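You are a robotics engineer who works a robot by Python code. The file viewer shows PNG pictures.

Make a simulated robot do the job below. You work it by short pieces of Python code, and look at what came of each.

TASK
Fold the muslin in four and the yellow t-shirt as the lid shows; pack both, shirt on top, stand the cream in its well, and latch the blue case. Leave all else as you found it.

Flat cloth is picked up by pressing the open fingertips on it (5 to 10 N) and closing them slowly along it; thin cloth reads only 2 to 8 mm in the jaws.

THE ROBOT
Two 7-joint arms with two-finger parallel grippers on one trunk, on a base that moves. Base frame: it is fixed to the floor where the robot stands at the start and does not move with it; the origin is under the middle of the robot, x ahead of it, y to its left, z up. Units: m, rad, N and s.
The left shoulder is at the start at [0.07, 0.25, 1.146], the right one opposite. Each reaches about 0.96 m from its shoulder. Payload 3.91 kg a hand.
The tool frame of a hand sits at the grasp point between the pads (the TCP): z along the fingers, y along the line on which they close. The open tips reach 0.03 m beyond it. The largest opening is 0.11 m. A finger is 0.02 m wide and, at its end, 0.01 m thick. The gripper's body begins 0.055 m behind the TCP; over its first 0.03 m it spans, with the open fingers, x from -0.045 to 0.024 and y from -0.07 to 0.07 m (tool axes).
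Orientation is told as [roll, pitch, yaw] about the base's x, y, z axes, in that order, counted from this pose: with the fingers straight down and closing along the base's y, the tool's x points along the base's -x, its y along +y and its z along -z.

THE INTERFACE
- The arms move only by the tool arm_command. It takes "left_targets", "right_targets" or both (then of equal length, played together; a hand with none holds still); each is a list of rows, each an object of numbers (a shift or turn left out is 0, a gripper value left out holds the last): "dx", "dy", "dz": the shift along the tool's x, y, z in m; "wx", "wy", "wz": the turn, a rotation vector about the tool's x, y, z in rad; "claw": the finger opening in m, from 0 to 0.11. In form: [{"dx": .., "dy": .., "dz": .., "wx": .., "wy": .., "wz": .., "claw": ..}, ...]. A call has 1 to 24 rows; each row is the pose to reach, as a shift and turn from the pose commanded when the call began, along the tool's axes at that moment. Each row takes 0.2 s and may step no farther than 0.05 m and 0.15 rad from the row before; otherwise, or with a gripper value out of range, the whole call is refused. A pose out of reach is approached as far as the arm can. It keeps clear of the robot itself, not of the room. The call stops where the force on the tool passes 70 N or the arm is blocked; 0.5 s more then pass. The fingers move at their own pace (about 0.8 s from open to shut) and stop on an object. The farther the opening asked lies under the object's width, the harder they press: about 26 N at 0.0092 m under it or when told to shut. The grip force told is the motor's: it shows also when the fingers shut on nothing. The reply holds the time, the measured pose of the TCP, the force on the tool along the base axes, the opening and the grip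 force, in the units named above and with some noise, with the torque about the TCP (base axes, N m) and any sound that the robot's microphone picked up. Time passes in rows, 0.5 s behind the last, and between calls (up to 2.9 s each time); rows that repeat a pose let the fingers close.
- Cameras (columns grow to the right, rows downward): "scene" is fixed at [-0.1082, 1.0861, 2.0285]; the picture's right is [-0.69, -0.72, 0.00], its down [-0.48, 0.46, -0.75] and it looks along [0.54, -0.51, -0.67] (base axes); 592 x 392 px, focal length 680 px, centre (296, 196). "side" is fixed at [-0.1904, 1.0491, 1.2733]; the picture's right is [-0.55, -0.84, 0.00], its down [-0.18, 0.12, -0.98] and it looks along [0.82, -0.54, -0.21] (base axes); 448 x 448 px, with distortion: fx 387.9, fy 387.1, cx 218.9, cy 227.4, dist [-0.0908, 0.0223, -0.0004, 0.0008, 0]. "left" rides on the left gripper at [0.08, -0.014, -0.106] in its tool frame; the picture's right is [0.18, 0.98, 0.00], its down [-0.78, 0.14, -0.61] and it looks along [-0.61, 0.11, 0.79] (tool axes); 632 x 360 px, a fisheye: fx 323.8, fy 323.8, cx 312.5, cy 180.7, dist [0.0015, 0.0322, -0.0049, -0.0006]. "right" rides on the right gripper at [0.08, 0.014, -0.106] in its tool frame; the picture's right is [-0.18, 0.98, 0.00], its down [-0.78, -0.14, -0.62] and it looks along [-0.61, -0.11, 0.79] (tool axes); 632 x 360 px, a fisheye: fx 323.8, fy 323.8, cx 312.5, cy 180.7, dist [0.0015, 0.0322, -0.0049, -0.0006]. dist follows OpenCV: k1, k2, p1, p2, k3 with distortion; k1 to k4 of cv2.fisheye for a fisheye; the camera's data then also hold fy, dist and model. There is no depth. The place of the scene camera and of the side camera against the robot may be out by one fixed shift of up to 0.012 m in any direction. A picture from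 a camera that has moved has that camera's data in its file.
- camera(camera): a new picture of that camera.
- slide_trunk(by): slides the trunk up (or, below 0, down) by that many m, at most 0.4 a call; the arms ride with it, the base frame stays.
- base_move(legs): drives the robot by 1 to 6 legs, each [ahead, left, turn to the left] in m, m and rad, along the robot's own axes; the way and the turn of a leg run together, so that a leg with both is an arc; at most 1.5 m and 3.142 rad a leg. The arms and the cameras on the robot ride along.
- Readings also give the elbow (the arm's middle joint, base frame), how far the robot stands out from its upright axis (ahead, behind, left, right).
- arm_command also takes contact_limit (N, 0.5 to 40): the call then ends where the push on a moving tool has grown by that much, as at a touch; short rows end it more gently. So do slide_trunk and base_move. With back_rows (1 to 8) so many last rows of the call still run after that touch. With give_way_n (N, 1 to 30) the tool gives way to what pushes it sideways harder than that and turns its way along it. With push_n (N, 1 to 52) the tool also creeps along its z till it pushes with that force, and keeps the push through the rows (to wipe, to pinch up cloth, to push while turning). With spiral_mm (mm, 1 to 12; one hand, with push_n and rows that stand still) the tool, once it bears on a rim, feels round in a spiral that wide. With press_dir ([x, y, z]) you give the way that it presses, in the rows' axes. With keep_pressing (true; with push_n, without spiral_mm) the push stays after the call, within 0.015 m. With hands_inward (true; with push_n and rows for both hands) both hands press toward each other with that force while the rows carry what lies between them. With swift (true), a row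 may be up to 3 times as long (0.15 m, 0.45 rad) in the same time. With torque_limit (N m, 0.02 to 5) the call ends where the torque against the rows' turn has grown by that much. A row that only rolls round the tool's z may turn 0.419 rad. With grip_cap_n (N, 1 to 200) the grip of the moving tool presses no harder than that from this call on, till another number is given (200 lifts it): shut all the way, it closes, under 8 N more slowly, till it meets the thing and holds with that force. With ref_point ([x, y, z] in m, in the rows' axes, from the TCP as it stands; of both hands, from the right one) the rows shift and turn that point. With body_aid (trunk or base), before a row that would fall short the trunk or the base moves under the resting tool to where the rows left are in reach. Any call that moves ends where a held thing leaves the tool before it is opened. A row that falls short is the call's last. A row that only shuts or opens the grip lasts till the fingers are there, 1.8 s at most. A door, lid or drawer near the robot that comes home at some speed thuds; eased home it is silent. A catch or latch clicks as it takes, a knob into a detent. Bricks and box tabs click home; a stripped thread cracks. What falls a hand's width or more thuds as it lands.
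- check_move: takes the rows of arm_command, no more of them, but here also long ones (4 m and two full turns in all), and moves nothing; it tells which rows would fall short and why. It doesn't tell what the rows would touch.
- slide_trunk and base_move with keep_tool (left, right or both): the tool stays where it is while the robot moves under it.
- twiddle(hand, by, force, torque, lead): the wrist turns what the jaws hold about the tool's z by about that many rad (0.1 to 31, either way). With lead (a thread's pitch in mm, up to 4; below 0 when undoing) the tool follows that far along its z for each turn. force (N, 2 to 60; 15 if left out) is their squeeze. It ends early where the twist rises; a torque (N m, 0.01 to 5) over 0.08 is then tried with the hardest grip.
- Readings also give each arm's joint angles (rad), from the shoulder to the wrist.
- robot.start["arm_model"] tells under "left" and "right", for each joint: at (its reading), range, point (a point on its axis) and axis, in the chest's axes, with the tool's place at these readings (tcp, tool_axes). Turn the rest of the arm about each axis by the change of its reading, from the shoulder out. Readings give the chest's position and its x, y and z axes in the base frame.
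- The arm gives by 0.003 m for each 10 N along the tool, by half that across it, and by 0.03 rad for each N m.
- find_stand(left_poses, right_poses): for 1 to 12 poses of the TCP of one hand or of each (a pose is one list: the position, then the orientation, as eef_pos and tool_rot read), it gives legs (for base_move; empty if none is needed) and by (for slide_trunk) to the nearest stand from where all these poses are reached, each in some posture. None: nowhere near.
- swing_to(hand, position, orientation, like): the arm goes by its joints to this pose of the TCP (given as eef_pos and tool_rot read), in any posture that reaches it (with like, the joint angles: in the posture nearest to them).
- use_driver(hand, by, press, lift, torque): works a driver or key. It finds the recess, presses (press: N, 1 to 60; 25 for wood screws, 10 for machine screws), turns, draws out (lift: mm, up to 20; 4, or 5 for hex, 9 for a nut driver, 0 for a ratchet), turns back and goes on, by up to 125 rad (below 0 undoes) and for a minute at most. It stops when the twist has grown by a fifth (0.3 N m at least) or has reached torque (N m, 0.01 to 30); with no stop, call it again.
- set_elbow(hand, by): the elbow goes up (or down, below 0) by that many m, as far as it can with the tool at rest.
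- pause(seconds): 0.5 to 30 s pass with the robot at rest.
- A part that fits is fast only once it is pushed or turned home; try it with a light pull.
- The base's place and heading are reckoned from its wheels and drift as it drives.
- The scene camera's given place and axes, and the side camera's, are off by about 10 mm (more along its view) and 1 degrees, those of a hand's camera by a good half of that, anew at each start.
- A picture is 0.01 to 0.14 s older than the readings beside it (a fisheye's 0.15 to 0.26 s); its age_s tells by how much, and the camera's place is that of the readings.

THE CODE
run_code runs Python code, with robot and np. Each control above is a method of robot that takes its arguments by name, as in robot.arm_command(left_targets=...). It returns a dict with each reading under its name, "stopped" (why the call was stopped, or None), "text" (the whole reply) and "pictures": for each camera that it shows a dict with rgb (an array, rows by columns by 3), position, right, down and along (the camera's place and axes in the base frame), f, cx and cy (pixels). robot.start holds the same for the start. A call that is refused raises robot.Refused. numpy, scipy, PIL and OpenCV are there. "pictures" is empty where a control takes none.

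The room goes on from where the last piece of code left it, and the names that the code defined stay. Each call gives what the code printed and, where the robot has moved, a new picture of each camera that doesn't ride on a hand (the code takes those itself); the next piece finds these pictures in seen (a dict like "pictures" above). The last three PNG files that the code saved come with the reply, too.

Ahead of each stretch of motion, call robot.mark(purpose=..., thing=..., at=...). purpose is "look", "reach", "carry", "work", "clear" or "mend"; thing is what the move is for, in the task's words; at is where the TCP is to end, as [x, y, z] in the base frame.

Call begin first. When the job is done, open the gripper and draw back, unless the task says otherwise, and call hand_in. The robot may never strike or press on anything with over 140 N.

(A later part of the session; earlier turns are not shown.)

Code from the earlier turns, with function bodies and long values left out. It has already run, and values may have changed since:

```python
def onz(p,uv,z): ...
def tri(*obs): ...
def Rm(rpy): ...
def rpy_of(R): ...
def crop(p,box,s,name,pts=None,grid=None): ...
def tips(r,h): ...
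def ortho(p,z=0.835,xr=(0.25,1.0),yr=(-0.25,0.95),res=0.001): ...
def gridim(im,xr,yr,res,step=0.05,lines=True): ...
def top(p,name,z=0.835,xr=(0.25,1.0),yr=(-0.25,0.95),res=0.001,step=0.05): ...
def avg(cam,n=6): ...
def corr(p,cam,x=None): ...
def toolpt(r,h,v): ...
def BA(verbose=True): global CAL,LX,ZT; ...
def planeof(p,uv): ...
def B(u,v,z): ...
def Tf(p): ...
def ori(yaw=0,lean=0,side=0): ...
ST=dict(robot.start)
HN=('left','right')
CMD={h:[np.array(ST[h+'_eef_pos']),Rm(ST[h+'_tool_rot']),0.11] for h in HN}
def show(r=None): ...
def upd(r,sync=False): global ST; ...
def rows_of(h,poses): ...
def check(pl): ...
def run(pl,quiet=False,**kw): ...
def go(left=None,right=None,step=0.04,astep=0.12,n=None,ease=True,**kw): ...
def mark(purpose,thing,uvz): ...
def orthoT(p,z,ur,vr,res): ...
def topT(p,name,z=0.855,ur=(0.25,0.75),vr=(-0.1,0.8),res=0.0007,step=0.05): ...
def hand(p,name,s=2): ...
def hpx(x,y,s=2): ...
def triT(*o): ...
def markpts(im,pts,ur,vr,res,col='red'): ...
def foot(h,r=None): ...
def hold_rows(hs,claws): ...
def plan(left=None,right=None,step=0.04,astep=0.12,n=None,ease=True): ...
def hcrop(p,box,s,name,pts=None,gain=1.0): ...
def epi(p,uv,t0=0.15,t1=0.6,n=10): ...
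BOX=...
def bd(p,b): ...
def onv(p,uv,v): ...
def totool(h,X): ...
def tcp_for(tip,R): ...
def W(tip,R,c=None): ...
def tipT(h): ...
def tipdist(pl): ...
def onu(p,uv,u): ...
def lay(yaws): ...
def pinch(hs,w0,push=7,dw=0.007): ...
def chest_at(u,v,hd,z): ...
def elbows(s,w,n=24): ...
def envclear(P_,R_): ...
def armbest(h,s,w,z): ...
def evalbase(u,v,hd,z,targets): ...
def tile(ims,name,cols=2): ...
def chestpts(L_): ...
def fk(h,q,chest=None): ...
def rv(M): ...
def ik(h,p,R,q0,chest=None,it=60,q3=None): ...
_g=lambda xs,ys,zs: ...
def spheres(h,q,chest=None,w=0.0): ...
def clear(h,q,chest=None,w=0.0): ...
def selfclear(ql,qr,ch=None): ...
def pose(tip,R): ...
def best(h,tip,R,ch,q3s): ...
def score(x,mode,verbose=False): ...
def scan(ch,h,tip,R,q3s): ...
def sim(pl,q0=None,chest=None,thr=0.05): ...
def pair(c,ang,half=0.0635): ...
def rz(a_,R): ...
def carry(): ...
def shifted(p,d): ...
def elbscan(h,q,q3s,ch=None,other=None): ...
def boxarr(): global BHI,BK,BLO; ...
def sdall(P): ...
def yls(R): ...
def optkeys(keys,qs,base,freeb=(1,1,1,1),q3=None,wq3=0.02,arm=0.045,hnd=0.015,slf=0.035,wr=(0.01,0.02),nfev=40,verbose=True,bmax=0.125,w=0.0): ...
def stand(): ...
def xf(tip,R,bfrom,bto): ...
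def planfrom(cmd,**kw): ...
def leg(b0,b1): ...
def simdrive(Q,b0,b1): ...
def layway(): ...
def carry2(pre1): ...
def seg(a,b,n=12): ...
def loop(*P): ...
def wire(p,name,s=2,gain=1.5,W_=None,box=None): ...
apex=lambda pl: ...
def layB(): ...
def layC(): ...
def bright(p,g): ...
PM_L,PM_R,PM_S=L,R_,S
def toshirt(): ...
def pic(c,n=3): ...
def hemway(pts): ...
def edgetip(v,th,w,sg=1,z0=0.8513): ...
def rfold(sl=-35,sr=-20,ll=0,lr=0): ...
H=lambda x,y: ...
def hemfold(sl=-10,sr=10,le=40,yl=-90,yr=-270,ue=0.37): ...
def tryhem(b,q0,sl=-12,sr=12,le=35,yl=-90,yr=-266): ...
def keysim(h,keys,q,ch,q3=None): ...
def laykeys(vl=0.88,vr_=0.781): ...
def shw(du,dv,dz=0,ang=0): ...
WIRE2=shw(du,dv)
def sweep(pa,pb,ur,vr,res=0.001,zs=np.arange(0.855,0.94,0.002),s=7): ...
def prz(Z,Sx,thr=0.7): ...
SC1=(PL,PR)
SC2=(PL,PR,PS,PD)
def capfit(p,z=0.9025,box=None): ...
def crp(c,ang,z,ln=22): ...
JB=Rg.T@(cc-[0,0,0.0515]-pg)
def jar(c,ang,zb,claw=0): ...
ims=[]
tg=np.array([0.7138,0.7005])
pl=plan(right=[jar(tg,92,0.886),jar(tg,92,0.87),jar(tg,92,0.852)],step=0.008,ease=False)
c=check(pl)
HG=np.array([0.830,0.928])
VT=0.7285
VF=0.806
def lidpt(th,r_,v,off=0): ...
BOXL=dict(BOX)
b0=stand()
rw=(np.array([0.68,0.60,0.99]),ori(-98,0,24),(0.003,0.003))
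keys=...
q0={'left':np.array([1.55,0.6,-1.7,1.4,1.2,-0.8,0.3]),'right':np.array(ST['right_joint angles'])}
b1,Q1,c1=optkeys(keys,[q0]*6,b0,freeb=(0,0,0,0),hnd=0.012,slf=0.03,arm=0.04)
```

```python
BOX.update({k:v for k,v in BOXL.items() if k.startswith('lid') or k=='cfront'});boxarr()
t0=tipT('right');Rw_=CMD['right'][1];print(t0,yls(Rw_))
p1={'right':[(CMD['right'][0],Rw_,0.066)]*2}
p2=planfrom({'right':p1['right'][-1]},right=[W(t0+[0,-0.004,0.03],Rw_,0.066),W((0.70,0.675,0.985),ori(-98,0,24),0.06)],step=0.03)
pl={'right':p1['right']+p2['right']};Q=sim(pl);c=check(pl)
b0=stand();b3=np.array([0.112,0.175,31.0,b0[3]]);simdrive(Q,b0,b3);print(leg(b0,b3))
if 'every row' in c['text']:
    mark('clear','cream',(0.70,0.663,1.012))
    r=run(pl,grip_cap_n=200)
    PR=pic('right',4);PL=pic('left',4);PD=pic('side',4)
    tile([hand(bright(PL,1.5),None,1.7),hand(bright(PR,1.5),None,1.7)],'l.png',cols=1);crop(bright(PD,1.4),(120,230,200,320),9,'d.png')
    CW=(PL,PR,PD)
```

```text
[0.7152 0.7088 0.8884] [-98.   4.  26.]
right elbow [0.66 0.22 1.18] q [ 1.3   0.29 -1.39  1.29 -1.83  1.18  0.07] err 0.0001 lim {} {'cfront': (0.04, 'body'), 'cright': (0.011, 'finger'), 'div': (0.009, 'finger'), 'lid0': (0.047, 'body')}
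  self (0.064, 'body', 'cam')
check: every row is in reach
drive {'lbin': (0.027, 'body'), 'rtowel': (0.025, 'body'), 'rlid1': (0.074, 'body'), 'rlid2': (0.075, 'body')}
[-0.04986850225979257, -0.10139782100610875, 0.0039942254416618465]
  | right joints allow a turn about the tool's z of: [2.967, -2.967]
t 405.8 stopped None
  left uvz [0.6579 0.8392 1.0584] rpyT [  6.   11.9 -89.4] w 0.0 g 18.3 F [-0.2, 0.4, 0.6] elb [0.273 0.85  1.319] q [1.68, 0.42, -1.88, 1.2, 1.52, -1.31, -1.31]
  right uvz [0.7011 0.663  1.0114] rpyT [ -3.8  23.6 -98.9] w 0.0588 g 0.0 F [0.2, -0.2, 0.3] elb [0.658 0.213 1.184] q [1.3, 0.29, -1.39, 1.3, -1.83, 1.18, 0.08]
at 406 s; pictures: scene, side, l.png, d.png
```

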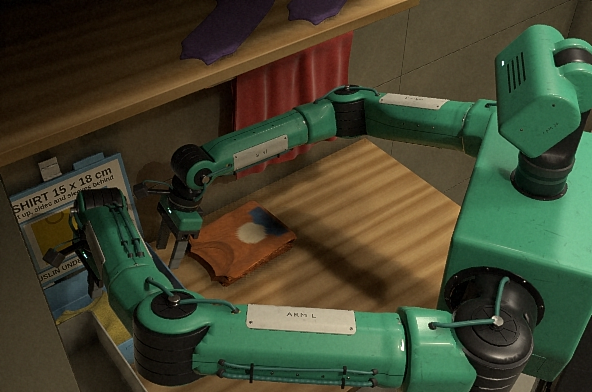

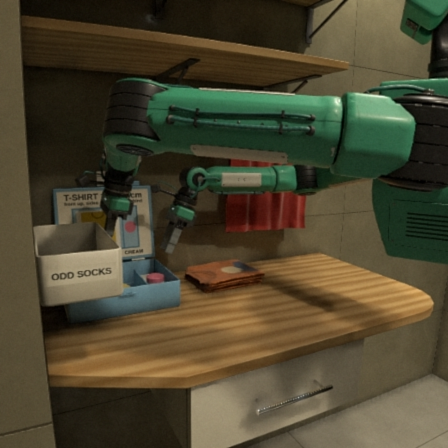

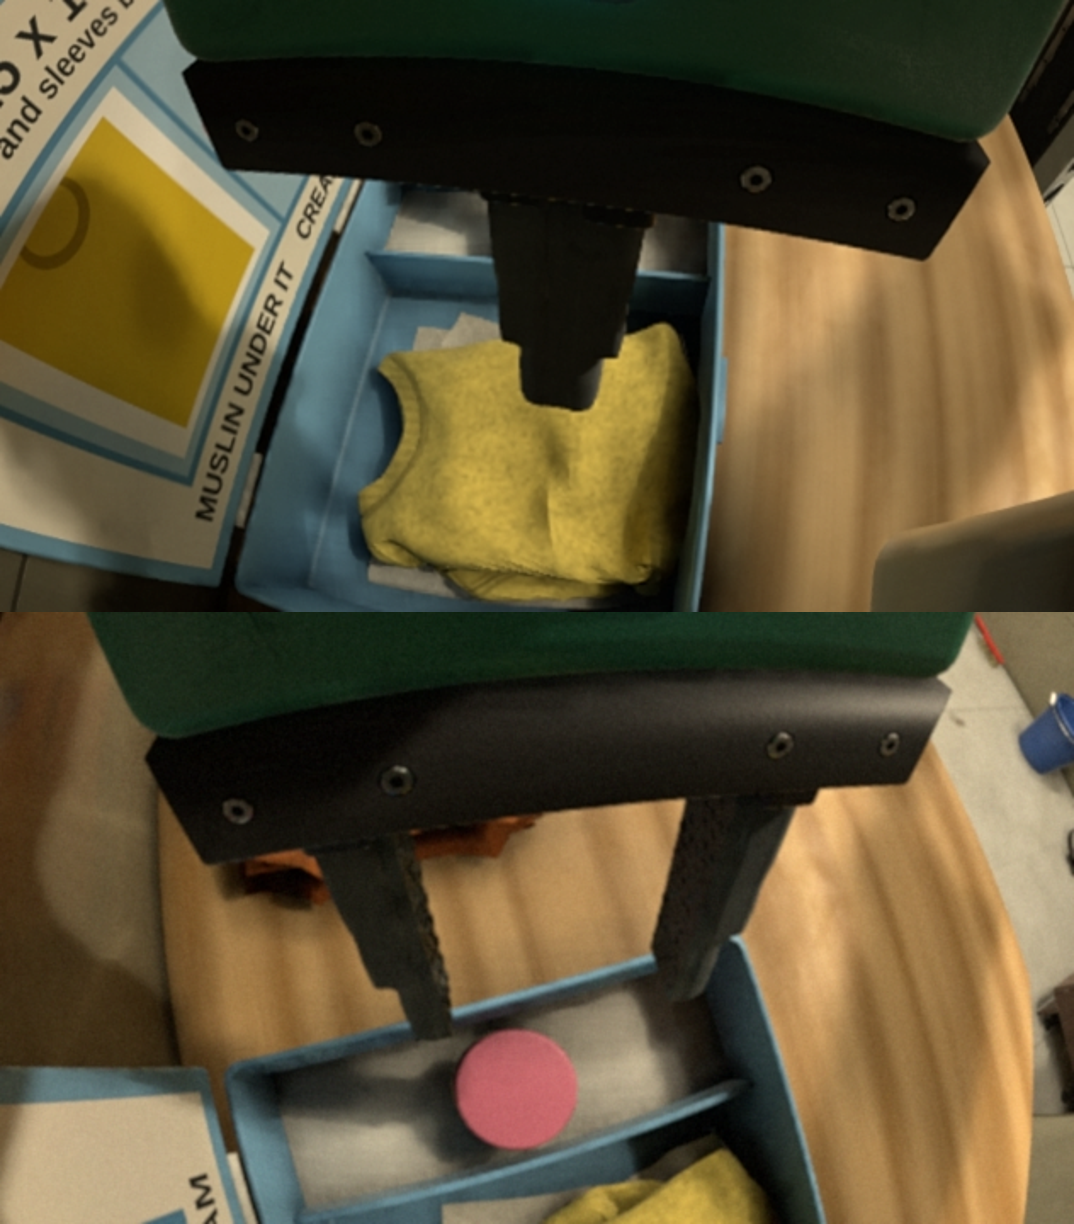

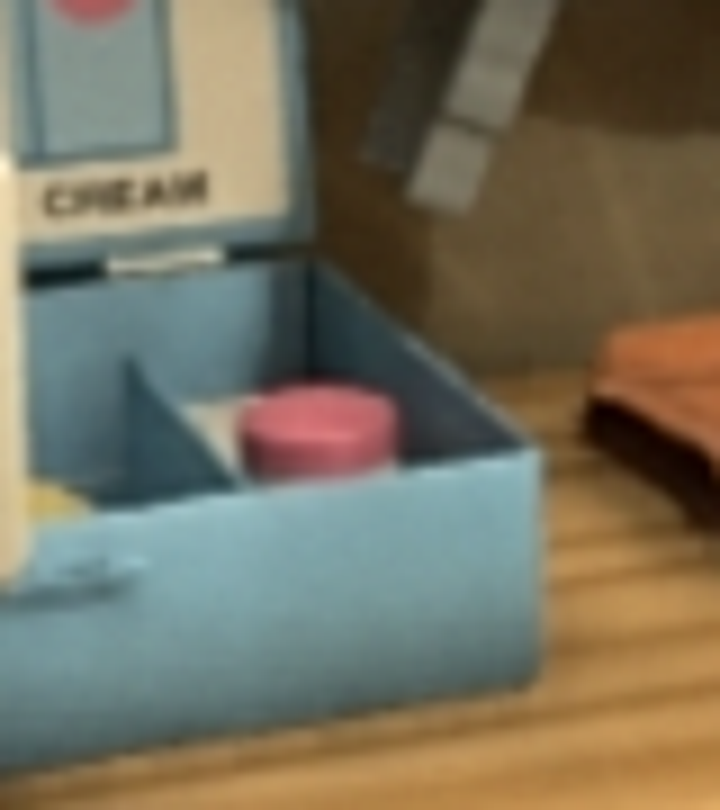

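```python
ur=(0.59,0.84);vr=(0.72,0.96);res=0.0004
ims=[topT(bright(p,1.7),None,z=0.862,ur=ur,vr=vr,res=res,step=0.02) for p in(PM_L,SC1[0],CW[0])]
tile(ims,'a.png',cols=3)
ims=[topT(bright(p,1.7),None,z=0.862,ur=ur,vr=vr,res=res,step=0.02) for p in(PM_R,SC1[1],SC2[1])]
tile(ims,'b.png',cols=3)
```

```text
at 406 s; pictures: a.png, b.png
```

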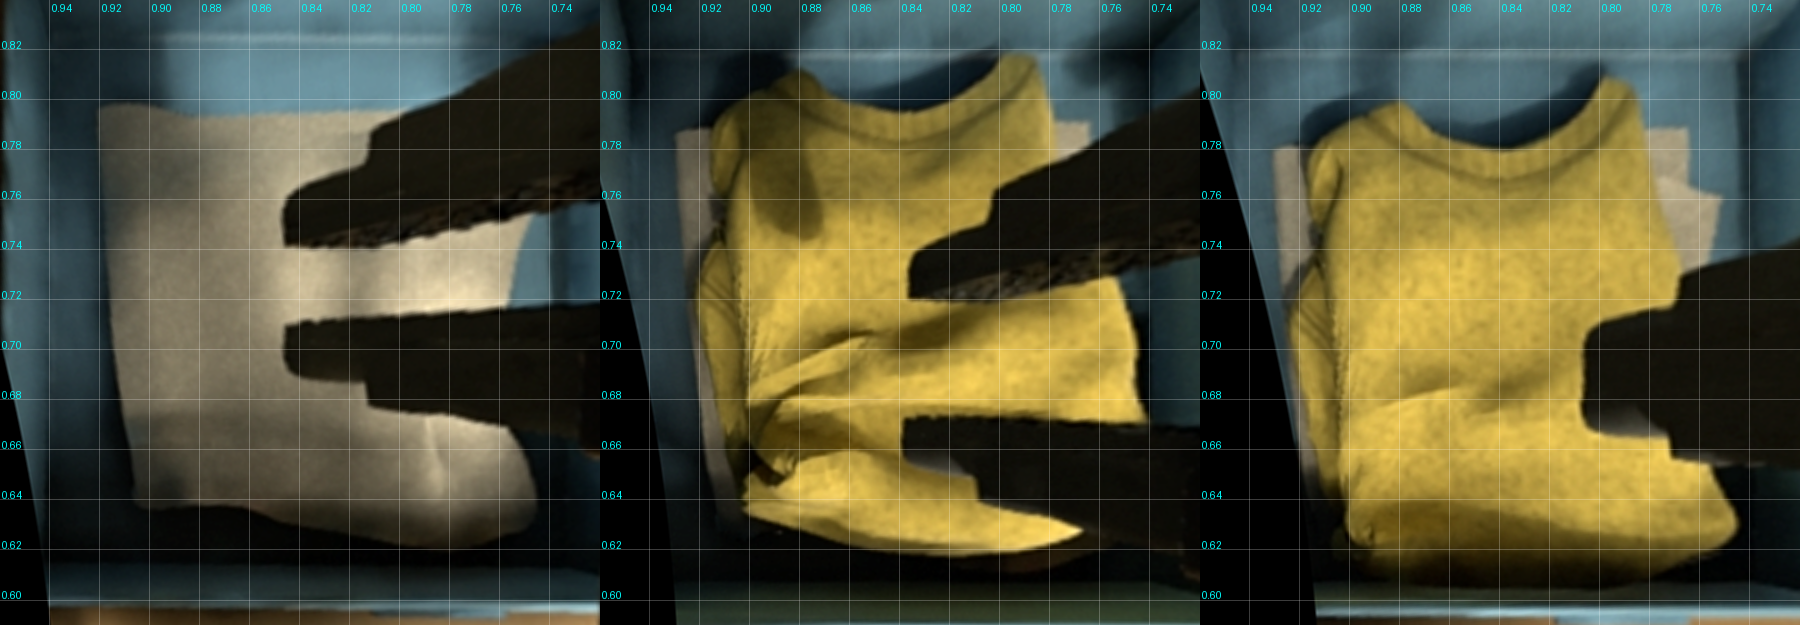

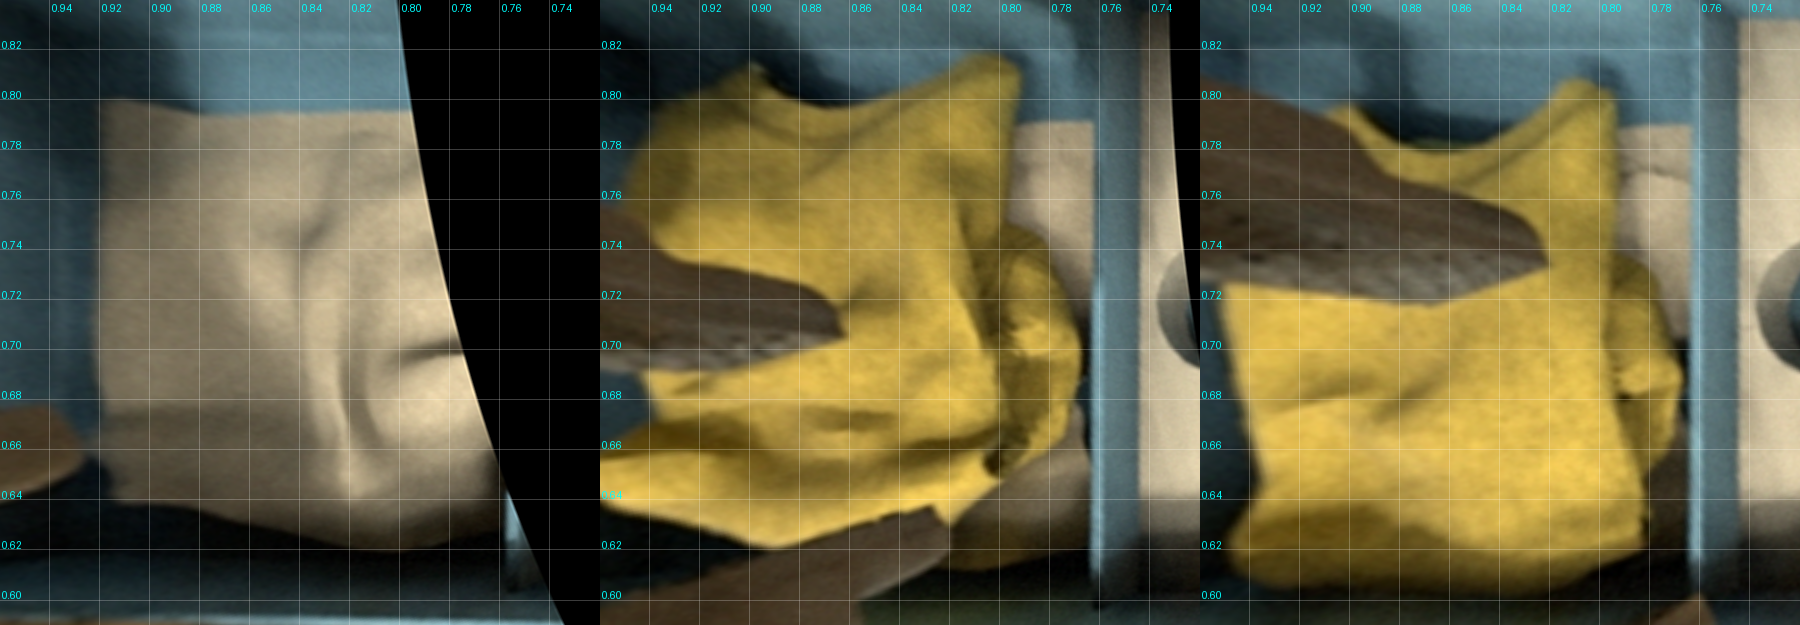

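```python
b0=stand();b3=np.array([0.108,0.182,31.0,b0[3]])
Q={h:np.array(ST[h+'_joint angles']) for h in HN};simdrive(Q,b0,b3)
ch3=chest_at(*b3)
cmd={}
for h in HN:
    t_,R_x=xf(tipT(h),Rm(ST[h+'_tool_rot']),b0,b3);cmd[h]=(B(*W(t_,R_x)[0]),R_x,CMD[h][2]);print(h,np.round(t_,3))
Lk=[W((0.72,0.76,0.96),ori(-90,10,11),0),W((0.746,0.768,0.89),ori(-90,10,11),0),W((0.748,0.768,0.86),ori(-90,10,11),0),W((0.768,0.772,0.86),ori(-90,14,11),0)]
Q2=sim(planfrom(cmd,left=Lk,step=0.02),Q,ch3)
```

```text
drive {'lbin': (0.027, 'body'), 'rtowel': (0.03, 'body'), 'rlid1': (0.076, 'body'), 'rlid2': (0.077, 'body')}
left [0.664 0.742 1.029]
right [0.704 0.572 0.984]
left elbow [0.39 0.58 1.17] q [ 1.29 -0.09 -1.77  0.07  1.62 -0.98 -1.91] err 0.0025 lim {4: 0.03} {'cback': (0.027, 'body'), 'cright': (0.04, 'body'), 'div': (0.015, 'finger'), 'lid0': (0.015, 'body'), 'lid1': (0.032, 'body')}
  self (0.058, 'wrist', 'cam')
at 406 s; pictures: none, as the robot has not moved
```

```python
b3=np.array([0.112,0.222,30.8,b0[3]]);ch3=chest_at(*b3);simdrive(Q,b0,b3)
cmd={}
for h in HN:
    t_,R_x=xf(tipT(h),Rm(ST[h+'_tool_rot']),b0,b3);cmd[h]=(B(*W(t_,R_x)[0]),R_x,CMD[h][2]);print(h,np.round(t_,3))
Lk=[W((0.72,0.77,0.96),ori(-90,12,11),0),W((0.746,0.768,0.89),ori(-90,12,11),0),W((0.748,0.768,0.86),ori(-90,12,11),0),W((0.768,0.772,0.86),ori(-90,15,11),0)]
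Rk=[W((0.68,0.575,0.985),ori(-98,0,24),0.03),W((0.67,0.565,0.985),ori(-98,0,24),0),W((0.67,0.565,0.985),ori(-98,0,24),0),W((0.67,0.565,0.985),ori(-98,0,24),0)]
p1=planfrom(cmd,left=Lk,right=Rk,step=0.02);Q2=sim(p1,Q,ch3)
cm2={h:p1[h][-1] for h in HN}
p2=planfrom(cm2,left=[W((0.76,0.768,0.92),ori(-88,16,10),0),W((0.745,0.745,1.08),ori(-45,28,4),0.04),W((0.80,VT,1.19),ori(-5,40,0),0.074),W((0.835,VT,1.20),ori(0,42,0),0.074)]);Q3=sim(p2,Q2,ch3)
for k in [k for k in BOX if k.startswith('lid')]: del BOX[k]
p3=planfrom({'left':p2['left'][-1]},left=[W(lidpt(t,0.232,VT),ori(0,42,0),0) for t in(100,80,60,40,20,0)]);Q4=sim(p3,Q3,ch3)
p4=planfrom({'left':p3['left'][-1],'right':cm2['right']},left=[W((0.57,0.74,0.965),ori(0,42,0),0),W((0.575,VF,0.96),ori(6,46,14),0),W((0.58,VF,0.91),ori(6,50,14),0),W((0.592,VF,0.895),ori(6,52,14),0)],
  right=[W((0.68,0.64,0.97),ori(-98,0,24),0),W((0.68,0.70,0.937),ori(-98,0,24),0),W((0.68,0.70,0.937),ori(-98,0,24),0),W((0.68,0.70,0.937),ori(-98,0,24),0)]);Q5=sim(p4,Q4,ch3)
BOX.update({k:v for k,v in BOXL.items() if k.startswith('lid')});boxarr()
```

```text
drive {'lbin': (0.027, 'body'), 'rtowel': (0.032, 'body'), 'rlid1': (0.076, 'body'), 'rlid2': (0.077, 'body')}
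left [0.67  0.78  1.029]
right [0.71  0.61  0.984]
left elbow [0.36 0.69 1.19] q [ 1.34  0.1  -1.85  0.56  1.5  -0.96 -1.54] err 0.0002 lim {} {'cback': (0.027, 'body'), 'cright': (0.04, 'body'), 'div': (0.015, 'finger'), 'lid0': (0.015, 'body'), 'lid1': (0.032, 'body')}
right elbow [0.68 0.11 1.18] q [ 1.27  0.4  -1.41  1.54 -1.88  1.19  0.22] err 0.0001 lim {} {'towel': (0.033, 'body')}
  self (0.059, 'wrist', 'cam')
left elbow [0.32 0.75 1.33] q [ 1.69  0.3  -1.59  0.96  1.56 -0.92  0.15] err 0.0 lim {} {'strut': (0.047, 'body'), 'cright': (0.05, 'body'), 'div': (0.019, 'finger'), 'lid0': (0.019, 'body'), 'lid1': (0.028, 'body'), 'lid2': (0.045, 'body')}
  self (0.062, 'body', 'cam')
left elbow [0.13 0.86 1.22] q [ 1.37  0.84 -1.81  1.76  0.83 -0.59  0.78] err 0.0002 lim {} {'back': (0.024, 'finger'), 'strut': (0.049, 'wrist'), 'cfront': (0.034, 'finger')}
  self (0.065, 'body', 'cam')
left elbow [0.09 0.85 1.17] q [ 1.13  0.9  -1.67  1.68  0.23 -0.56  1.14] err 0.0 lim {} {'bin': (0.019, 'body'), 'cfront': (0.022, 'finger'), 'table': (0.034, 'cam')}
right elbow [0.62 0.25 1.17] q [ 1.26  0.02 -1.42  0.95 -1.85  1.09  0.01] err 0.0001 lim {} {'cright': (0.035, 'finger'), 'towel': (0.05, 'elbow')}
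  self (0.079, 'body', 'body')
at 406 s; pictures: none, as the robot has not moved
```

```python
b3[0]=0.108
mark('reach','blue case',(0.87,VT,1.18))
r=robot.base_move(legs=[leg(stand(),b3)]);upd(r,sync=True);show(r);print(stand())
PL=pic('left',5);PR=pic('right',4)
ur=(0.59,0.85);vr=(0.72,0.96);res=0.0004
tile([topT(bright(p,1.7),None,z=z,ur=ur,vr=vr,res=res,step=0.02) for p,z in((PL,0.86),(PL,0.925),(CW[0],0.925))],'a.png',cols=3)
tile([wire(PL,None,1.7,1.6,WIRE2),wire(PR,None,1.7,1.6,WIRE2)],'l.png',cols=1)
```

```text
t 407.4 stopped None
  left uvz [0.6618 0.7751 1.0579] rpyT [  6.   11.9 -89.3] w 0.0 g 18.3 F [-0.5, 0.3, 0.5] elb [0.277 0.785 1.319] q [1.68, 0.42, -1.88, 1.2, 1.52, -1.31, -1.31]
  right uvz [0.7051 0.5987 1.0112] rpyT [ -3.8  23.6 -98.8] w 0.0588 g 0.1 F [0.1, -0.4, 0.4] elb [0.663 0.15  1.184] q [1.3, 0.29, -1.39, 1.3, -1.83, 1.18, 0.08]
[ 0.1076  0.2225 30.8532  1.2847]
at 407 s; pictures: scene, side, a.png, l.png
```

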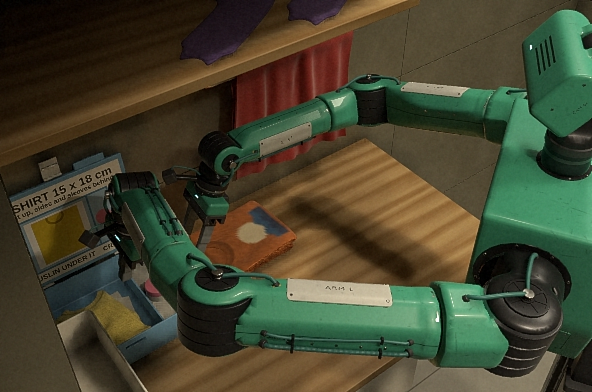

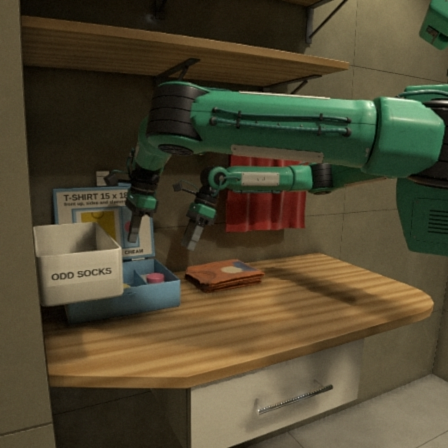

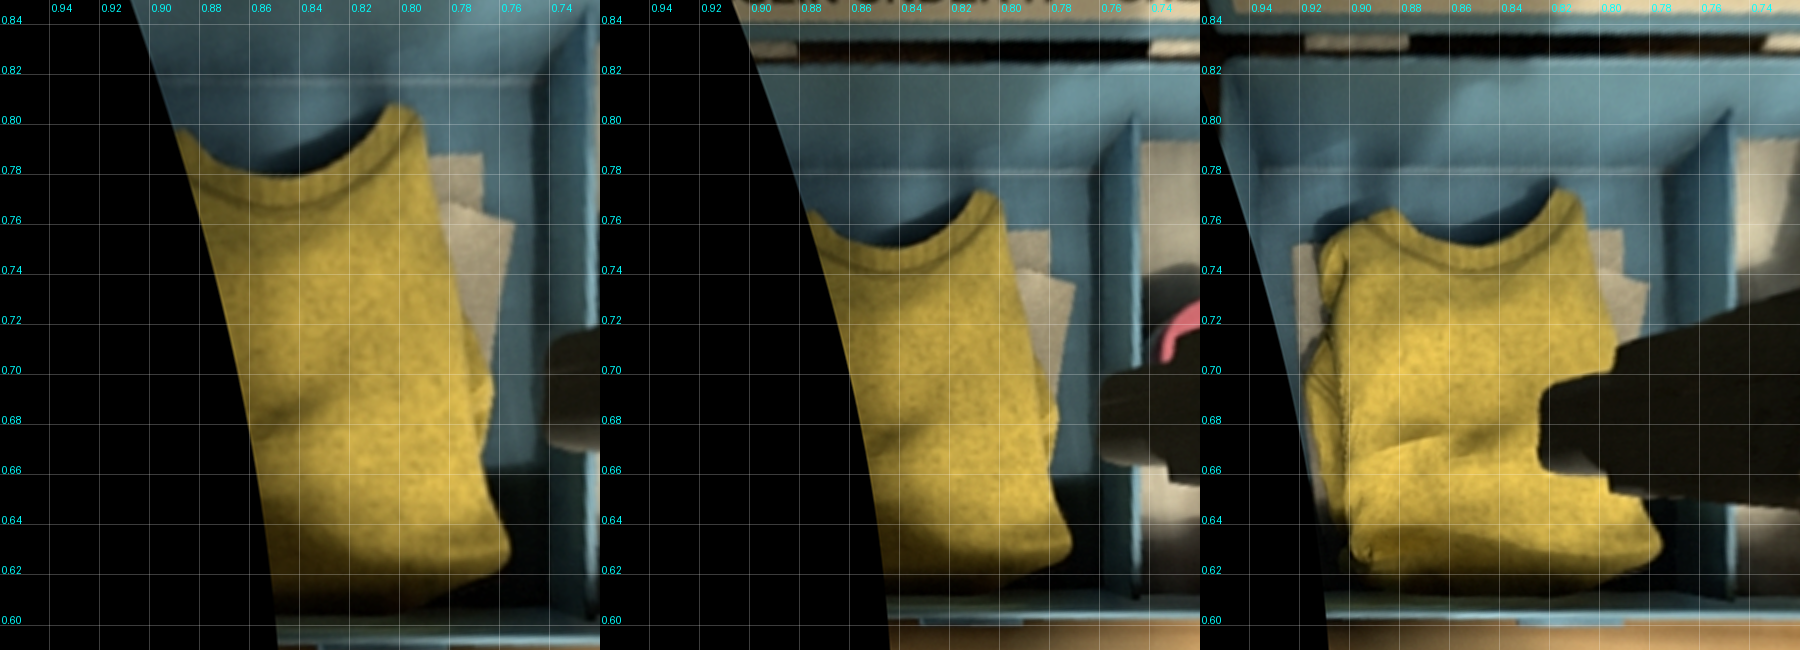

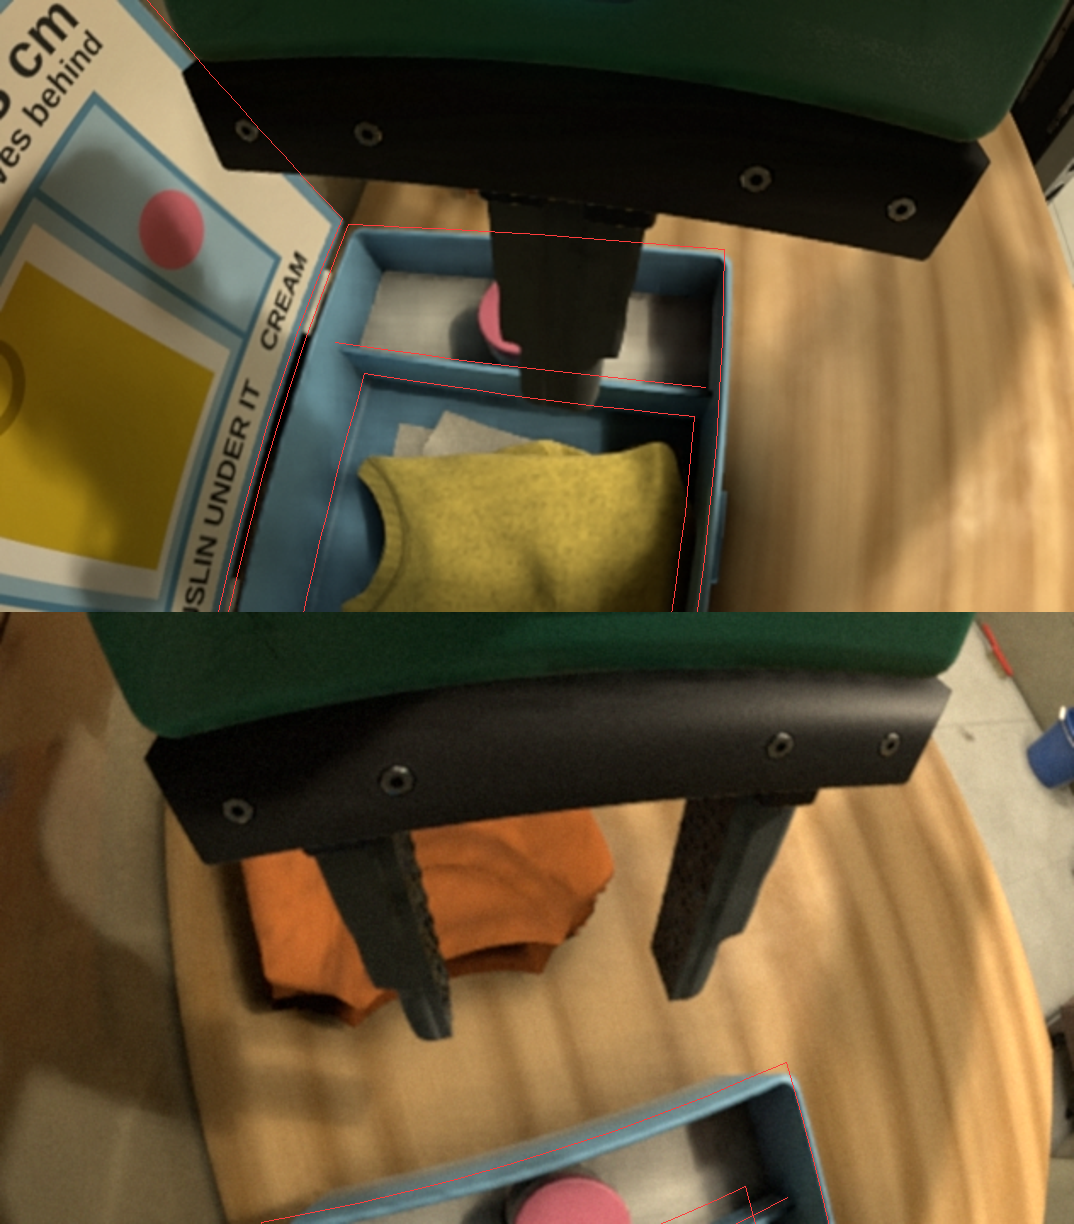

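```python
Lk=[W((0.722,0.772,0.96),ori(-90,13,11),0),W((0.745,0.771,0.895),ori(-90,15,11),0),W((0.747,0.771,0.868),ori(-90,15,11),0)]
Rk=[W((0.68,0.575,0.985),ori(-98,0,24),0.03),W((0.67,0.565,0.985),ori(-98,0,24),0),W((0.67,0.565,0.985),ori(-98,0,24),0)]
pl=plan(left=Lk,right=Rk,step=0.022);Q=sim(pl);c=check(pl)
if 'every row' in c['text']:
    mark('mend','muslin',(0.76,0.769,0.889))
    r=run(pl)
    PL=pic('left',5);print(tipT('left'),np.round(foot('left'),3).tolist())
    hcrop(PL,(190,110,450,330),4.2,'l.png',gain=1.8)
    markpts(topT(bright(PL,1.8),None,z=0.858,ur=(0.68,0.83),vr=(0.72,0.84),res=0.0002,step=0.01),foot('left'),(0.68,0.83),(0.72,0.84),0.0002).save('a.png')
```

```text
left elbow [0.34 0.71 1.2 ] q [ 1.38  0.18 -1.87  0.73  1.46 -0.96 -1.44] err 0.0 lim {} {'cfront': (0.047, 'body'), 'cback': (0.046, 'body'), 'cright': (0.043, 'body'), 'div': (0.018, 'finger'), 'lid0': (0.036, 'body'), 'lid1': (0.047, 'body')}
right elbow [0.67 0.11 1.18] q [ 1.27  0.41 -1.4   1.53 -1.87  1.19  0.21] err 0.0001 lim {} {'towel': (0.037, 'body')}
  self (0.062, 'wrist', 'cam')
check: every row is in reach
  | left joints allow a turn about the tool's z of: [1.571, -4.363] / right joints allow a turn about the tool's z of: [3.316, -3.142]
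t 409.9 stopped None
  left uvz [0.7398 0.7648 0.8964] rpyT [ 15.   10.9 -88.6] w 0.0 g 18.3 F [-0.6, 0.4, 0.8] elb [0.338 0.718 1.207] q [1.39, 0.19, -1.86, 0.76, 1.44, -0.97, -1.42]
  right uvz [0.6702 0.5522 1.0122] rpyT [ -3.6  24.  -98.9] w 0.0 g 18.3 F [-0.1, -0.3, 0.2] elb [0.672 0.1   1.179] q [1.27, 0.42, -1.4, 1.55, -1.88, 1.19, 0.22]
[0.7474 0.7705 0.8679] [[0.748, 0.761, 0.866], [0.757, 0.76, 0.869], [0.747, 0.78, 0.87], [0.757, 0.78, 0.872], [0.748, 0.761, 0.866], [0.738, 0.761, 0.864], [0.747, 0.78, 0.87], [0.738, 0.781, 0.867]]
at 410 s; pictures: scene, side, l.png, a.png
```

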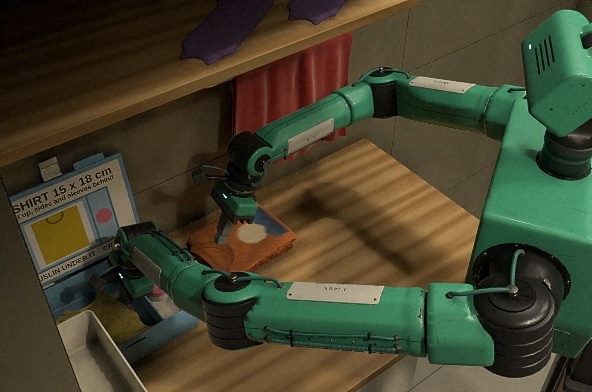

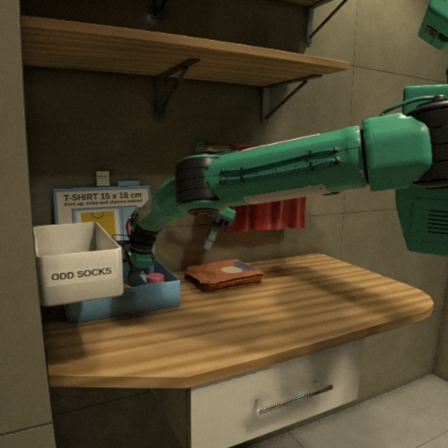

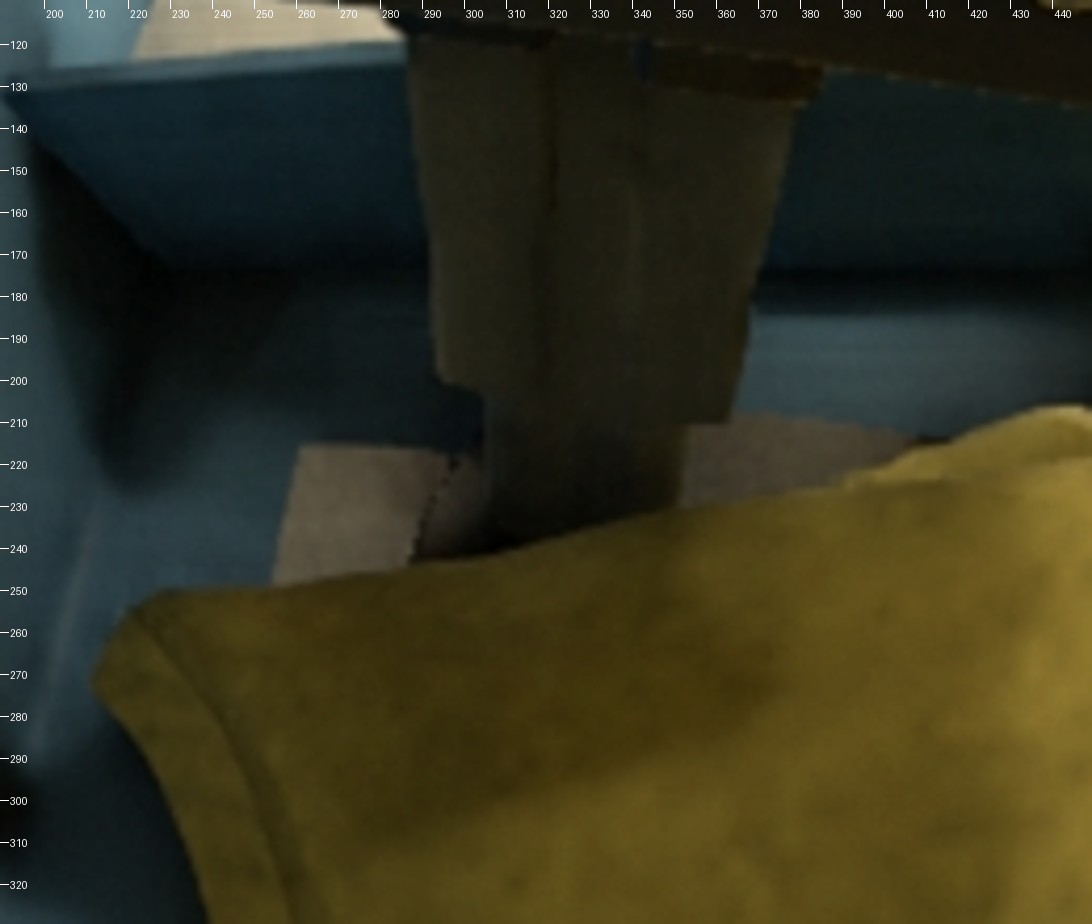

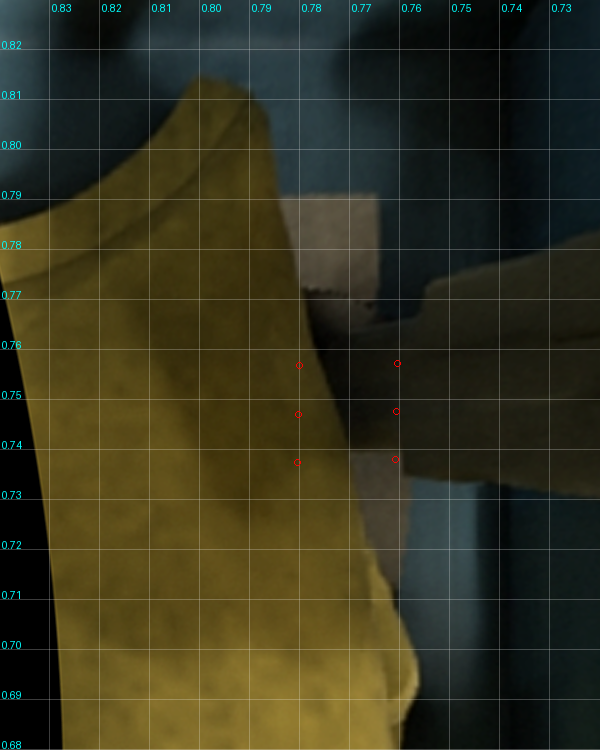

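```python
r=go(left=[W((0.751,0.771,0.859),ori(-90,15,11),0)],n=2,ease=False,contact_limit=2.5)
t=tipT('left');print(t)
if t[2]<0.8665:
    pl=plan(left=[W((t[0]+0.02,t[1]+0.002,t[2]),ori(-90,15,11),0)],n=5,ease=False);pl['left']=[(CMD['left'][0],CMD['left'][1],0)]+pl['left']
    Q=sim(pl);c=check(pl)
    if 'every row' in c['text']: r=run(pl,push_n=3)
    PL=pic('left',5);print(tipT('left'))
    hcrop(PL,(190,110,450,330),4.2,'l.png',gain=1.8)
    markpts(topT(bright(PL,1.8),None,z=0.858,ur=(0.68,0.83),vr=(0.72,0.84),res=0.0002,step=0.01),foot('left'),(0.68,0.83),(0.72,0.84),0.0002).save('a.png')
```

```text
| left joints allow a turn about the tool's z of: [1.396, -4.538] / stopped in row 2 (left hand): the force on the tool changed by as much as was asked; the commanded pose now lies on the row's line, as far along as the tool got
t 411.0 stopped stopped in row 2 (left hand): the force on the tool changed by as much as was asked; the commanded pose now lies on the row's line, as far along as the tool got
  left uvz [0.7426 0.7639 0.8917] rpyT [ 15.1  10.9 -88.6] w 0.0 g 17.8 F [-0.4, 0.2, 2.0] elb [0.342 0.712 1.202] q [1.37, 0.18, -1.85, 0.72, 1.44, -0.97, -1.44]
  right uvz [0.67   0.5522 1.0122] rpyT [ -3.6  24.  -98.9] w 0.0 g 18.7 F [-0.6, -0.1, 0.1] elb [0.672 0.1   1.179] q [1.27, 0.42, -1.4, 1.55, -1.88, 1.19, 0.22]
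[0.7503 0.7696 0.8633]
left elbow [0.37 0.67 1.19] q [ 1.34  0.06 -1.81  0.49  1.49 -0.97 -1.59] err 0.0002 lim {} {'cfront': (0.049, 'body'), 'cback': (0.029, 'body'), 'cright': (0.041, 'body'), 'div': (0.017, 'finger'), 'lid0': (0.012, 'body'), 'lid1': (0.029, 'body')}
  self (0.09, 'fore', 'cam')
check: every row is in reach
  | left joints allow a turn about the tool's z of: [1.396, -4.538]
t 412.6 stopped None
  left uvz [0.7625 0.767  0.8918] rpyT [ 15.   10.9 -88.7] w 0.0 g 17.3 F [-1.1, 0.3, 1.9] elb [0.36  0.682 1.192] q [1.35, 0.09, -1.81, 0.54, 1.47, -0.98, -1.56]
  right uvz [0.6703 0.5522 1.0122] rpyT [ -3.6  24.  -98.9] w 0.0 g 18.5 F [-0.2, -0.2, 0.2] elb [0.672 0.1   1.179] q [1.27, 0.42, -1.4, 1.55, -1.88, 1.19, 0.22]
[0.7701 0.7727 0.8633]
at 413 s; pictures: scene, side, l.png, a.png
```

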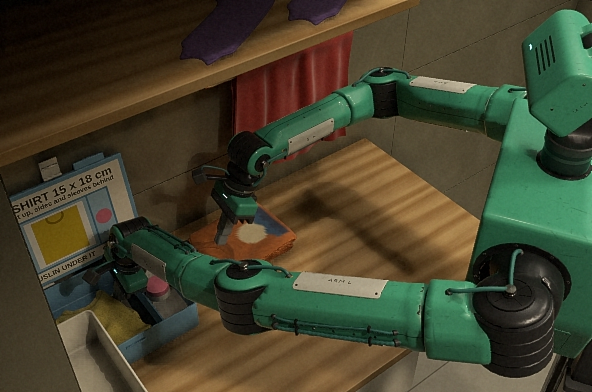

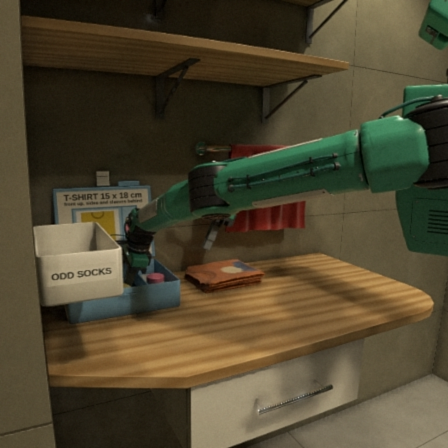

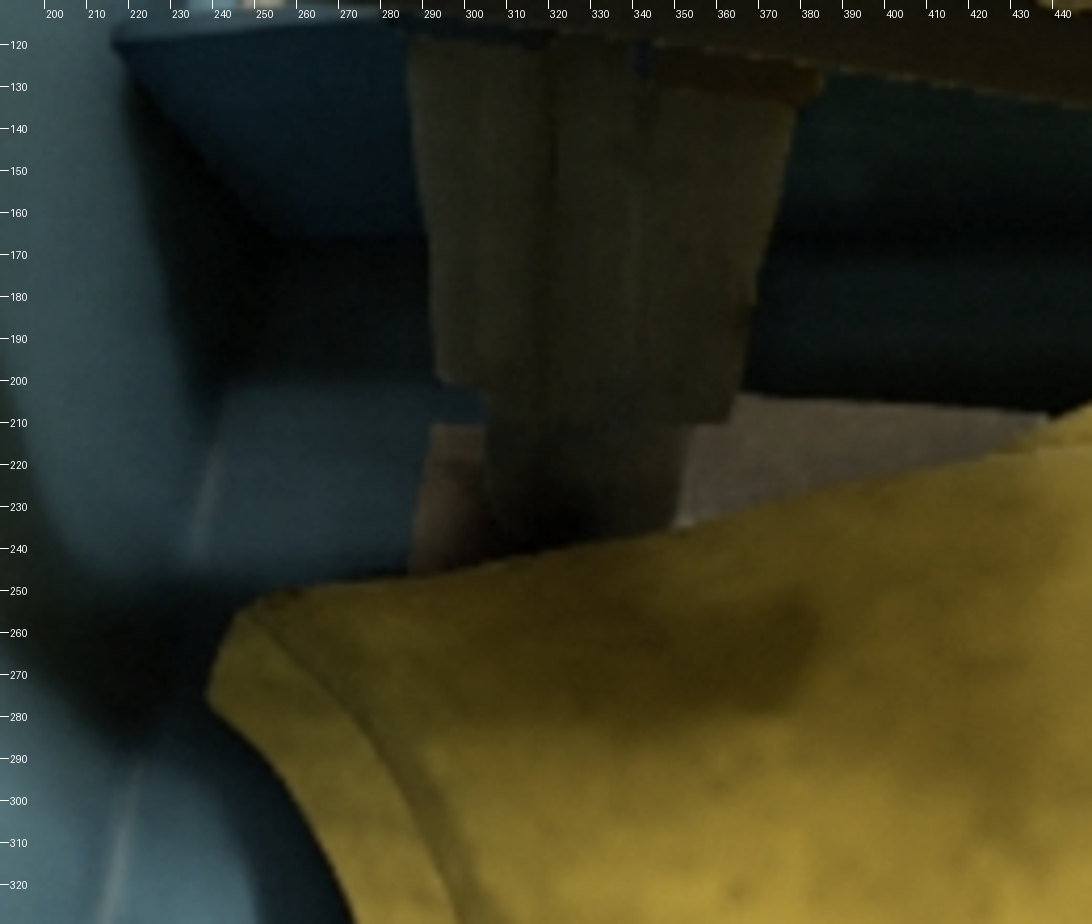

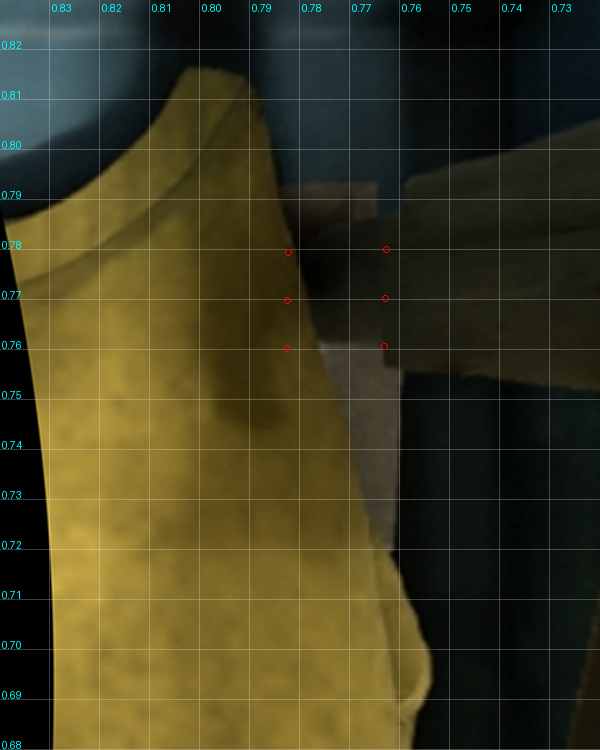

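```python
pl=plan(left=[W((0.767,0.766,0.885),ori(-90,16,10),0),W((0.755,0.762,0.94),ori(-88,18,8),0.0),W((0.735,0.76,1.0),ori(-80,21,6),0.02)],step=0.03);Q=sim(pl);c=check(pl)
if 'every row' in c['text']:
    mark('clear','muslin',(0.725,0.757,1.028))
    r=run(pl)
    PL=pic('left',5);PS=pic('scene',5)
    hand(bright(PL,1.5),'l.png')
    ur=(0.59,0.85);vr=(0.72,0.96);res=0.0004
    tile([topT(bright(p,1.7),None,z=z,ur=ur,vr=vr,res=res,step=0.02) for p,z in((PL,0.86),(PS,0.885))],'a.png')
```

```text
left elbow [0.29 0.78 1.27] q [ 1.55  0.38 -1.77  1.09  1.47 -1.04 -1.17] err 0.0 lim {} {'cback': (0.047, 'body'), 'cright': (0.044, 'body'), 'div': (0.015, 'finger'), 'lid0': (0.016, 'body'), 'lid1': (0.027, 'body'), 'lid2': (0.05, 'body')}
  self (0.072, 'wrist', 'cam')
check: every row is in reach
  | left joints allow a turn about the tool's z of: [1.745, -4.189]
t 414.3 stopped None
  left uvz [0.7221 0.7564 1.0284] rpyT [ 22.1   2.3 -79.5] w 0.0204 g 0.1 F [-0.4, 0.4, 0.2] elb [0.287 0.779 1.276] q [1.55, 0.4, -1.77, 1.12, 1.44, -1.04, -1.14]
  right uvz [0.67   0.5525 1.0122] rpyT [ -3.6  24.  -98.9] w 0.0 g 18.7 F [-0.2, -0.1, 0.1] elb [0.672 0.1   1.18 ] q [1.27, 0.42, -1.4, 1.55, -1.88, 1.18, 0.22]
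at 414 s; pictures: scene, side, l.png, a.png
```

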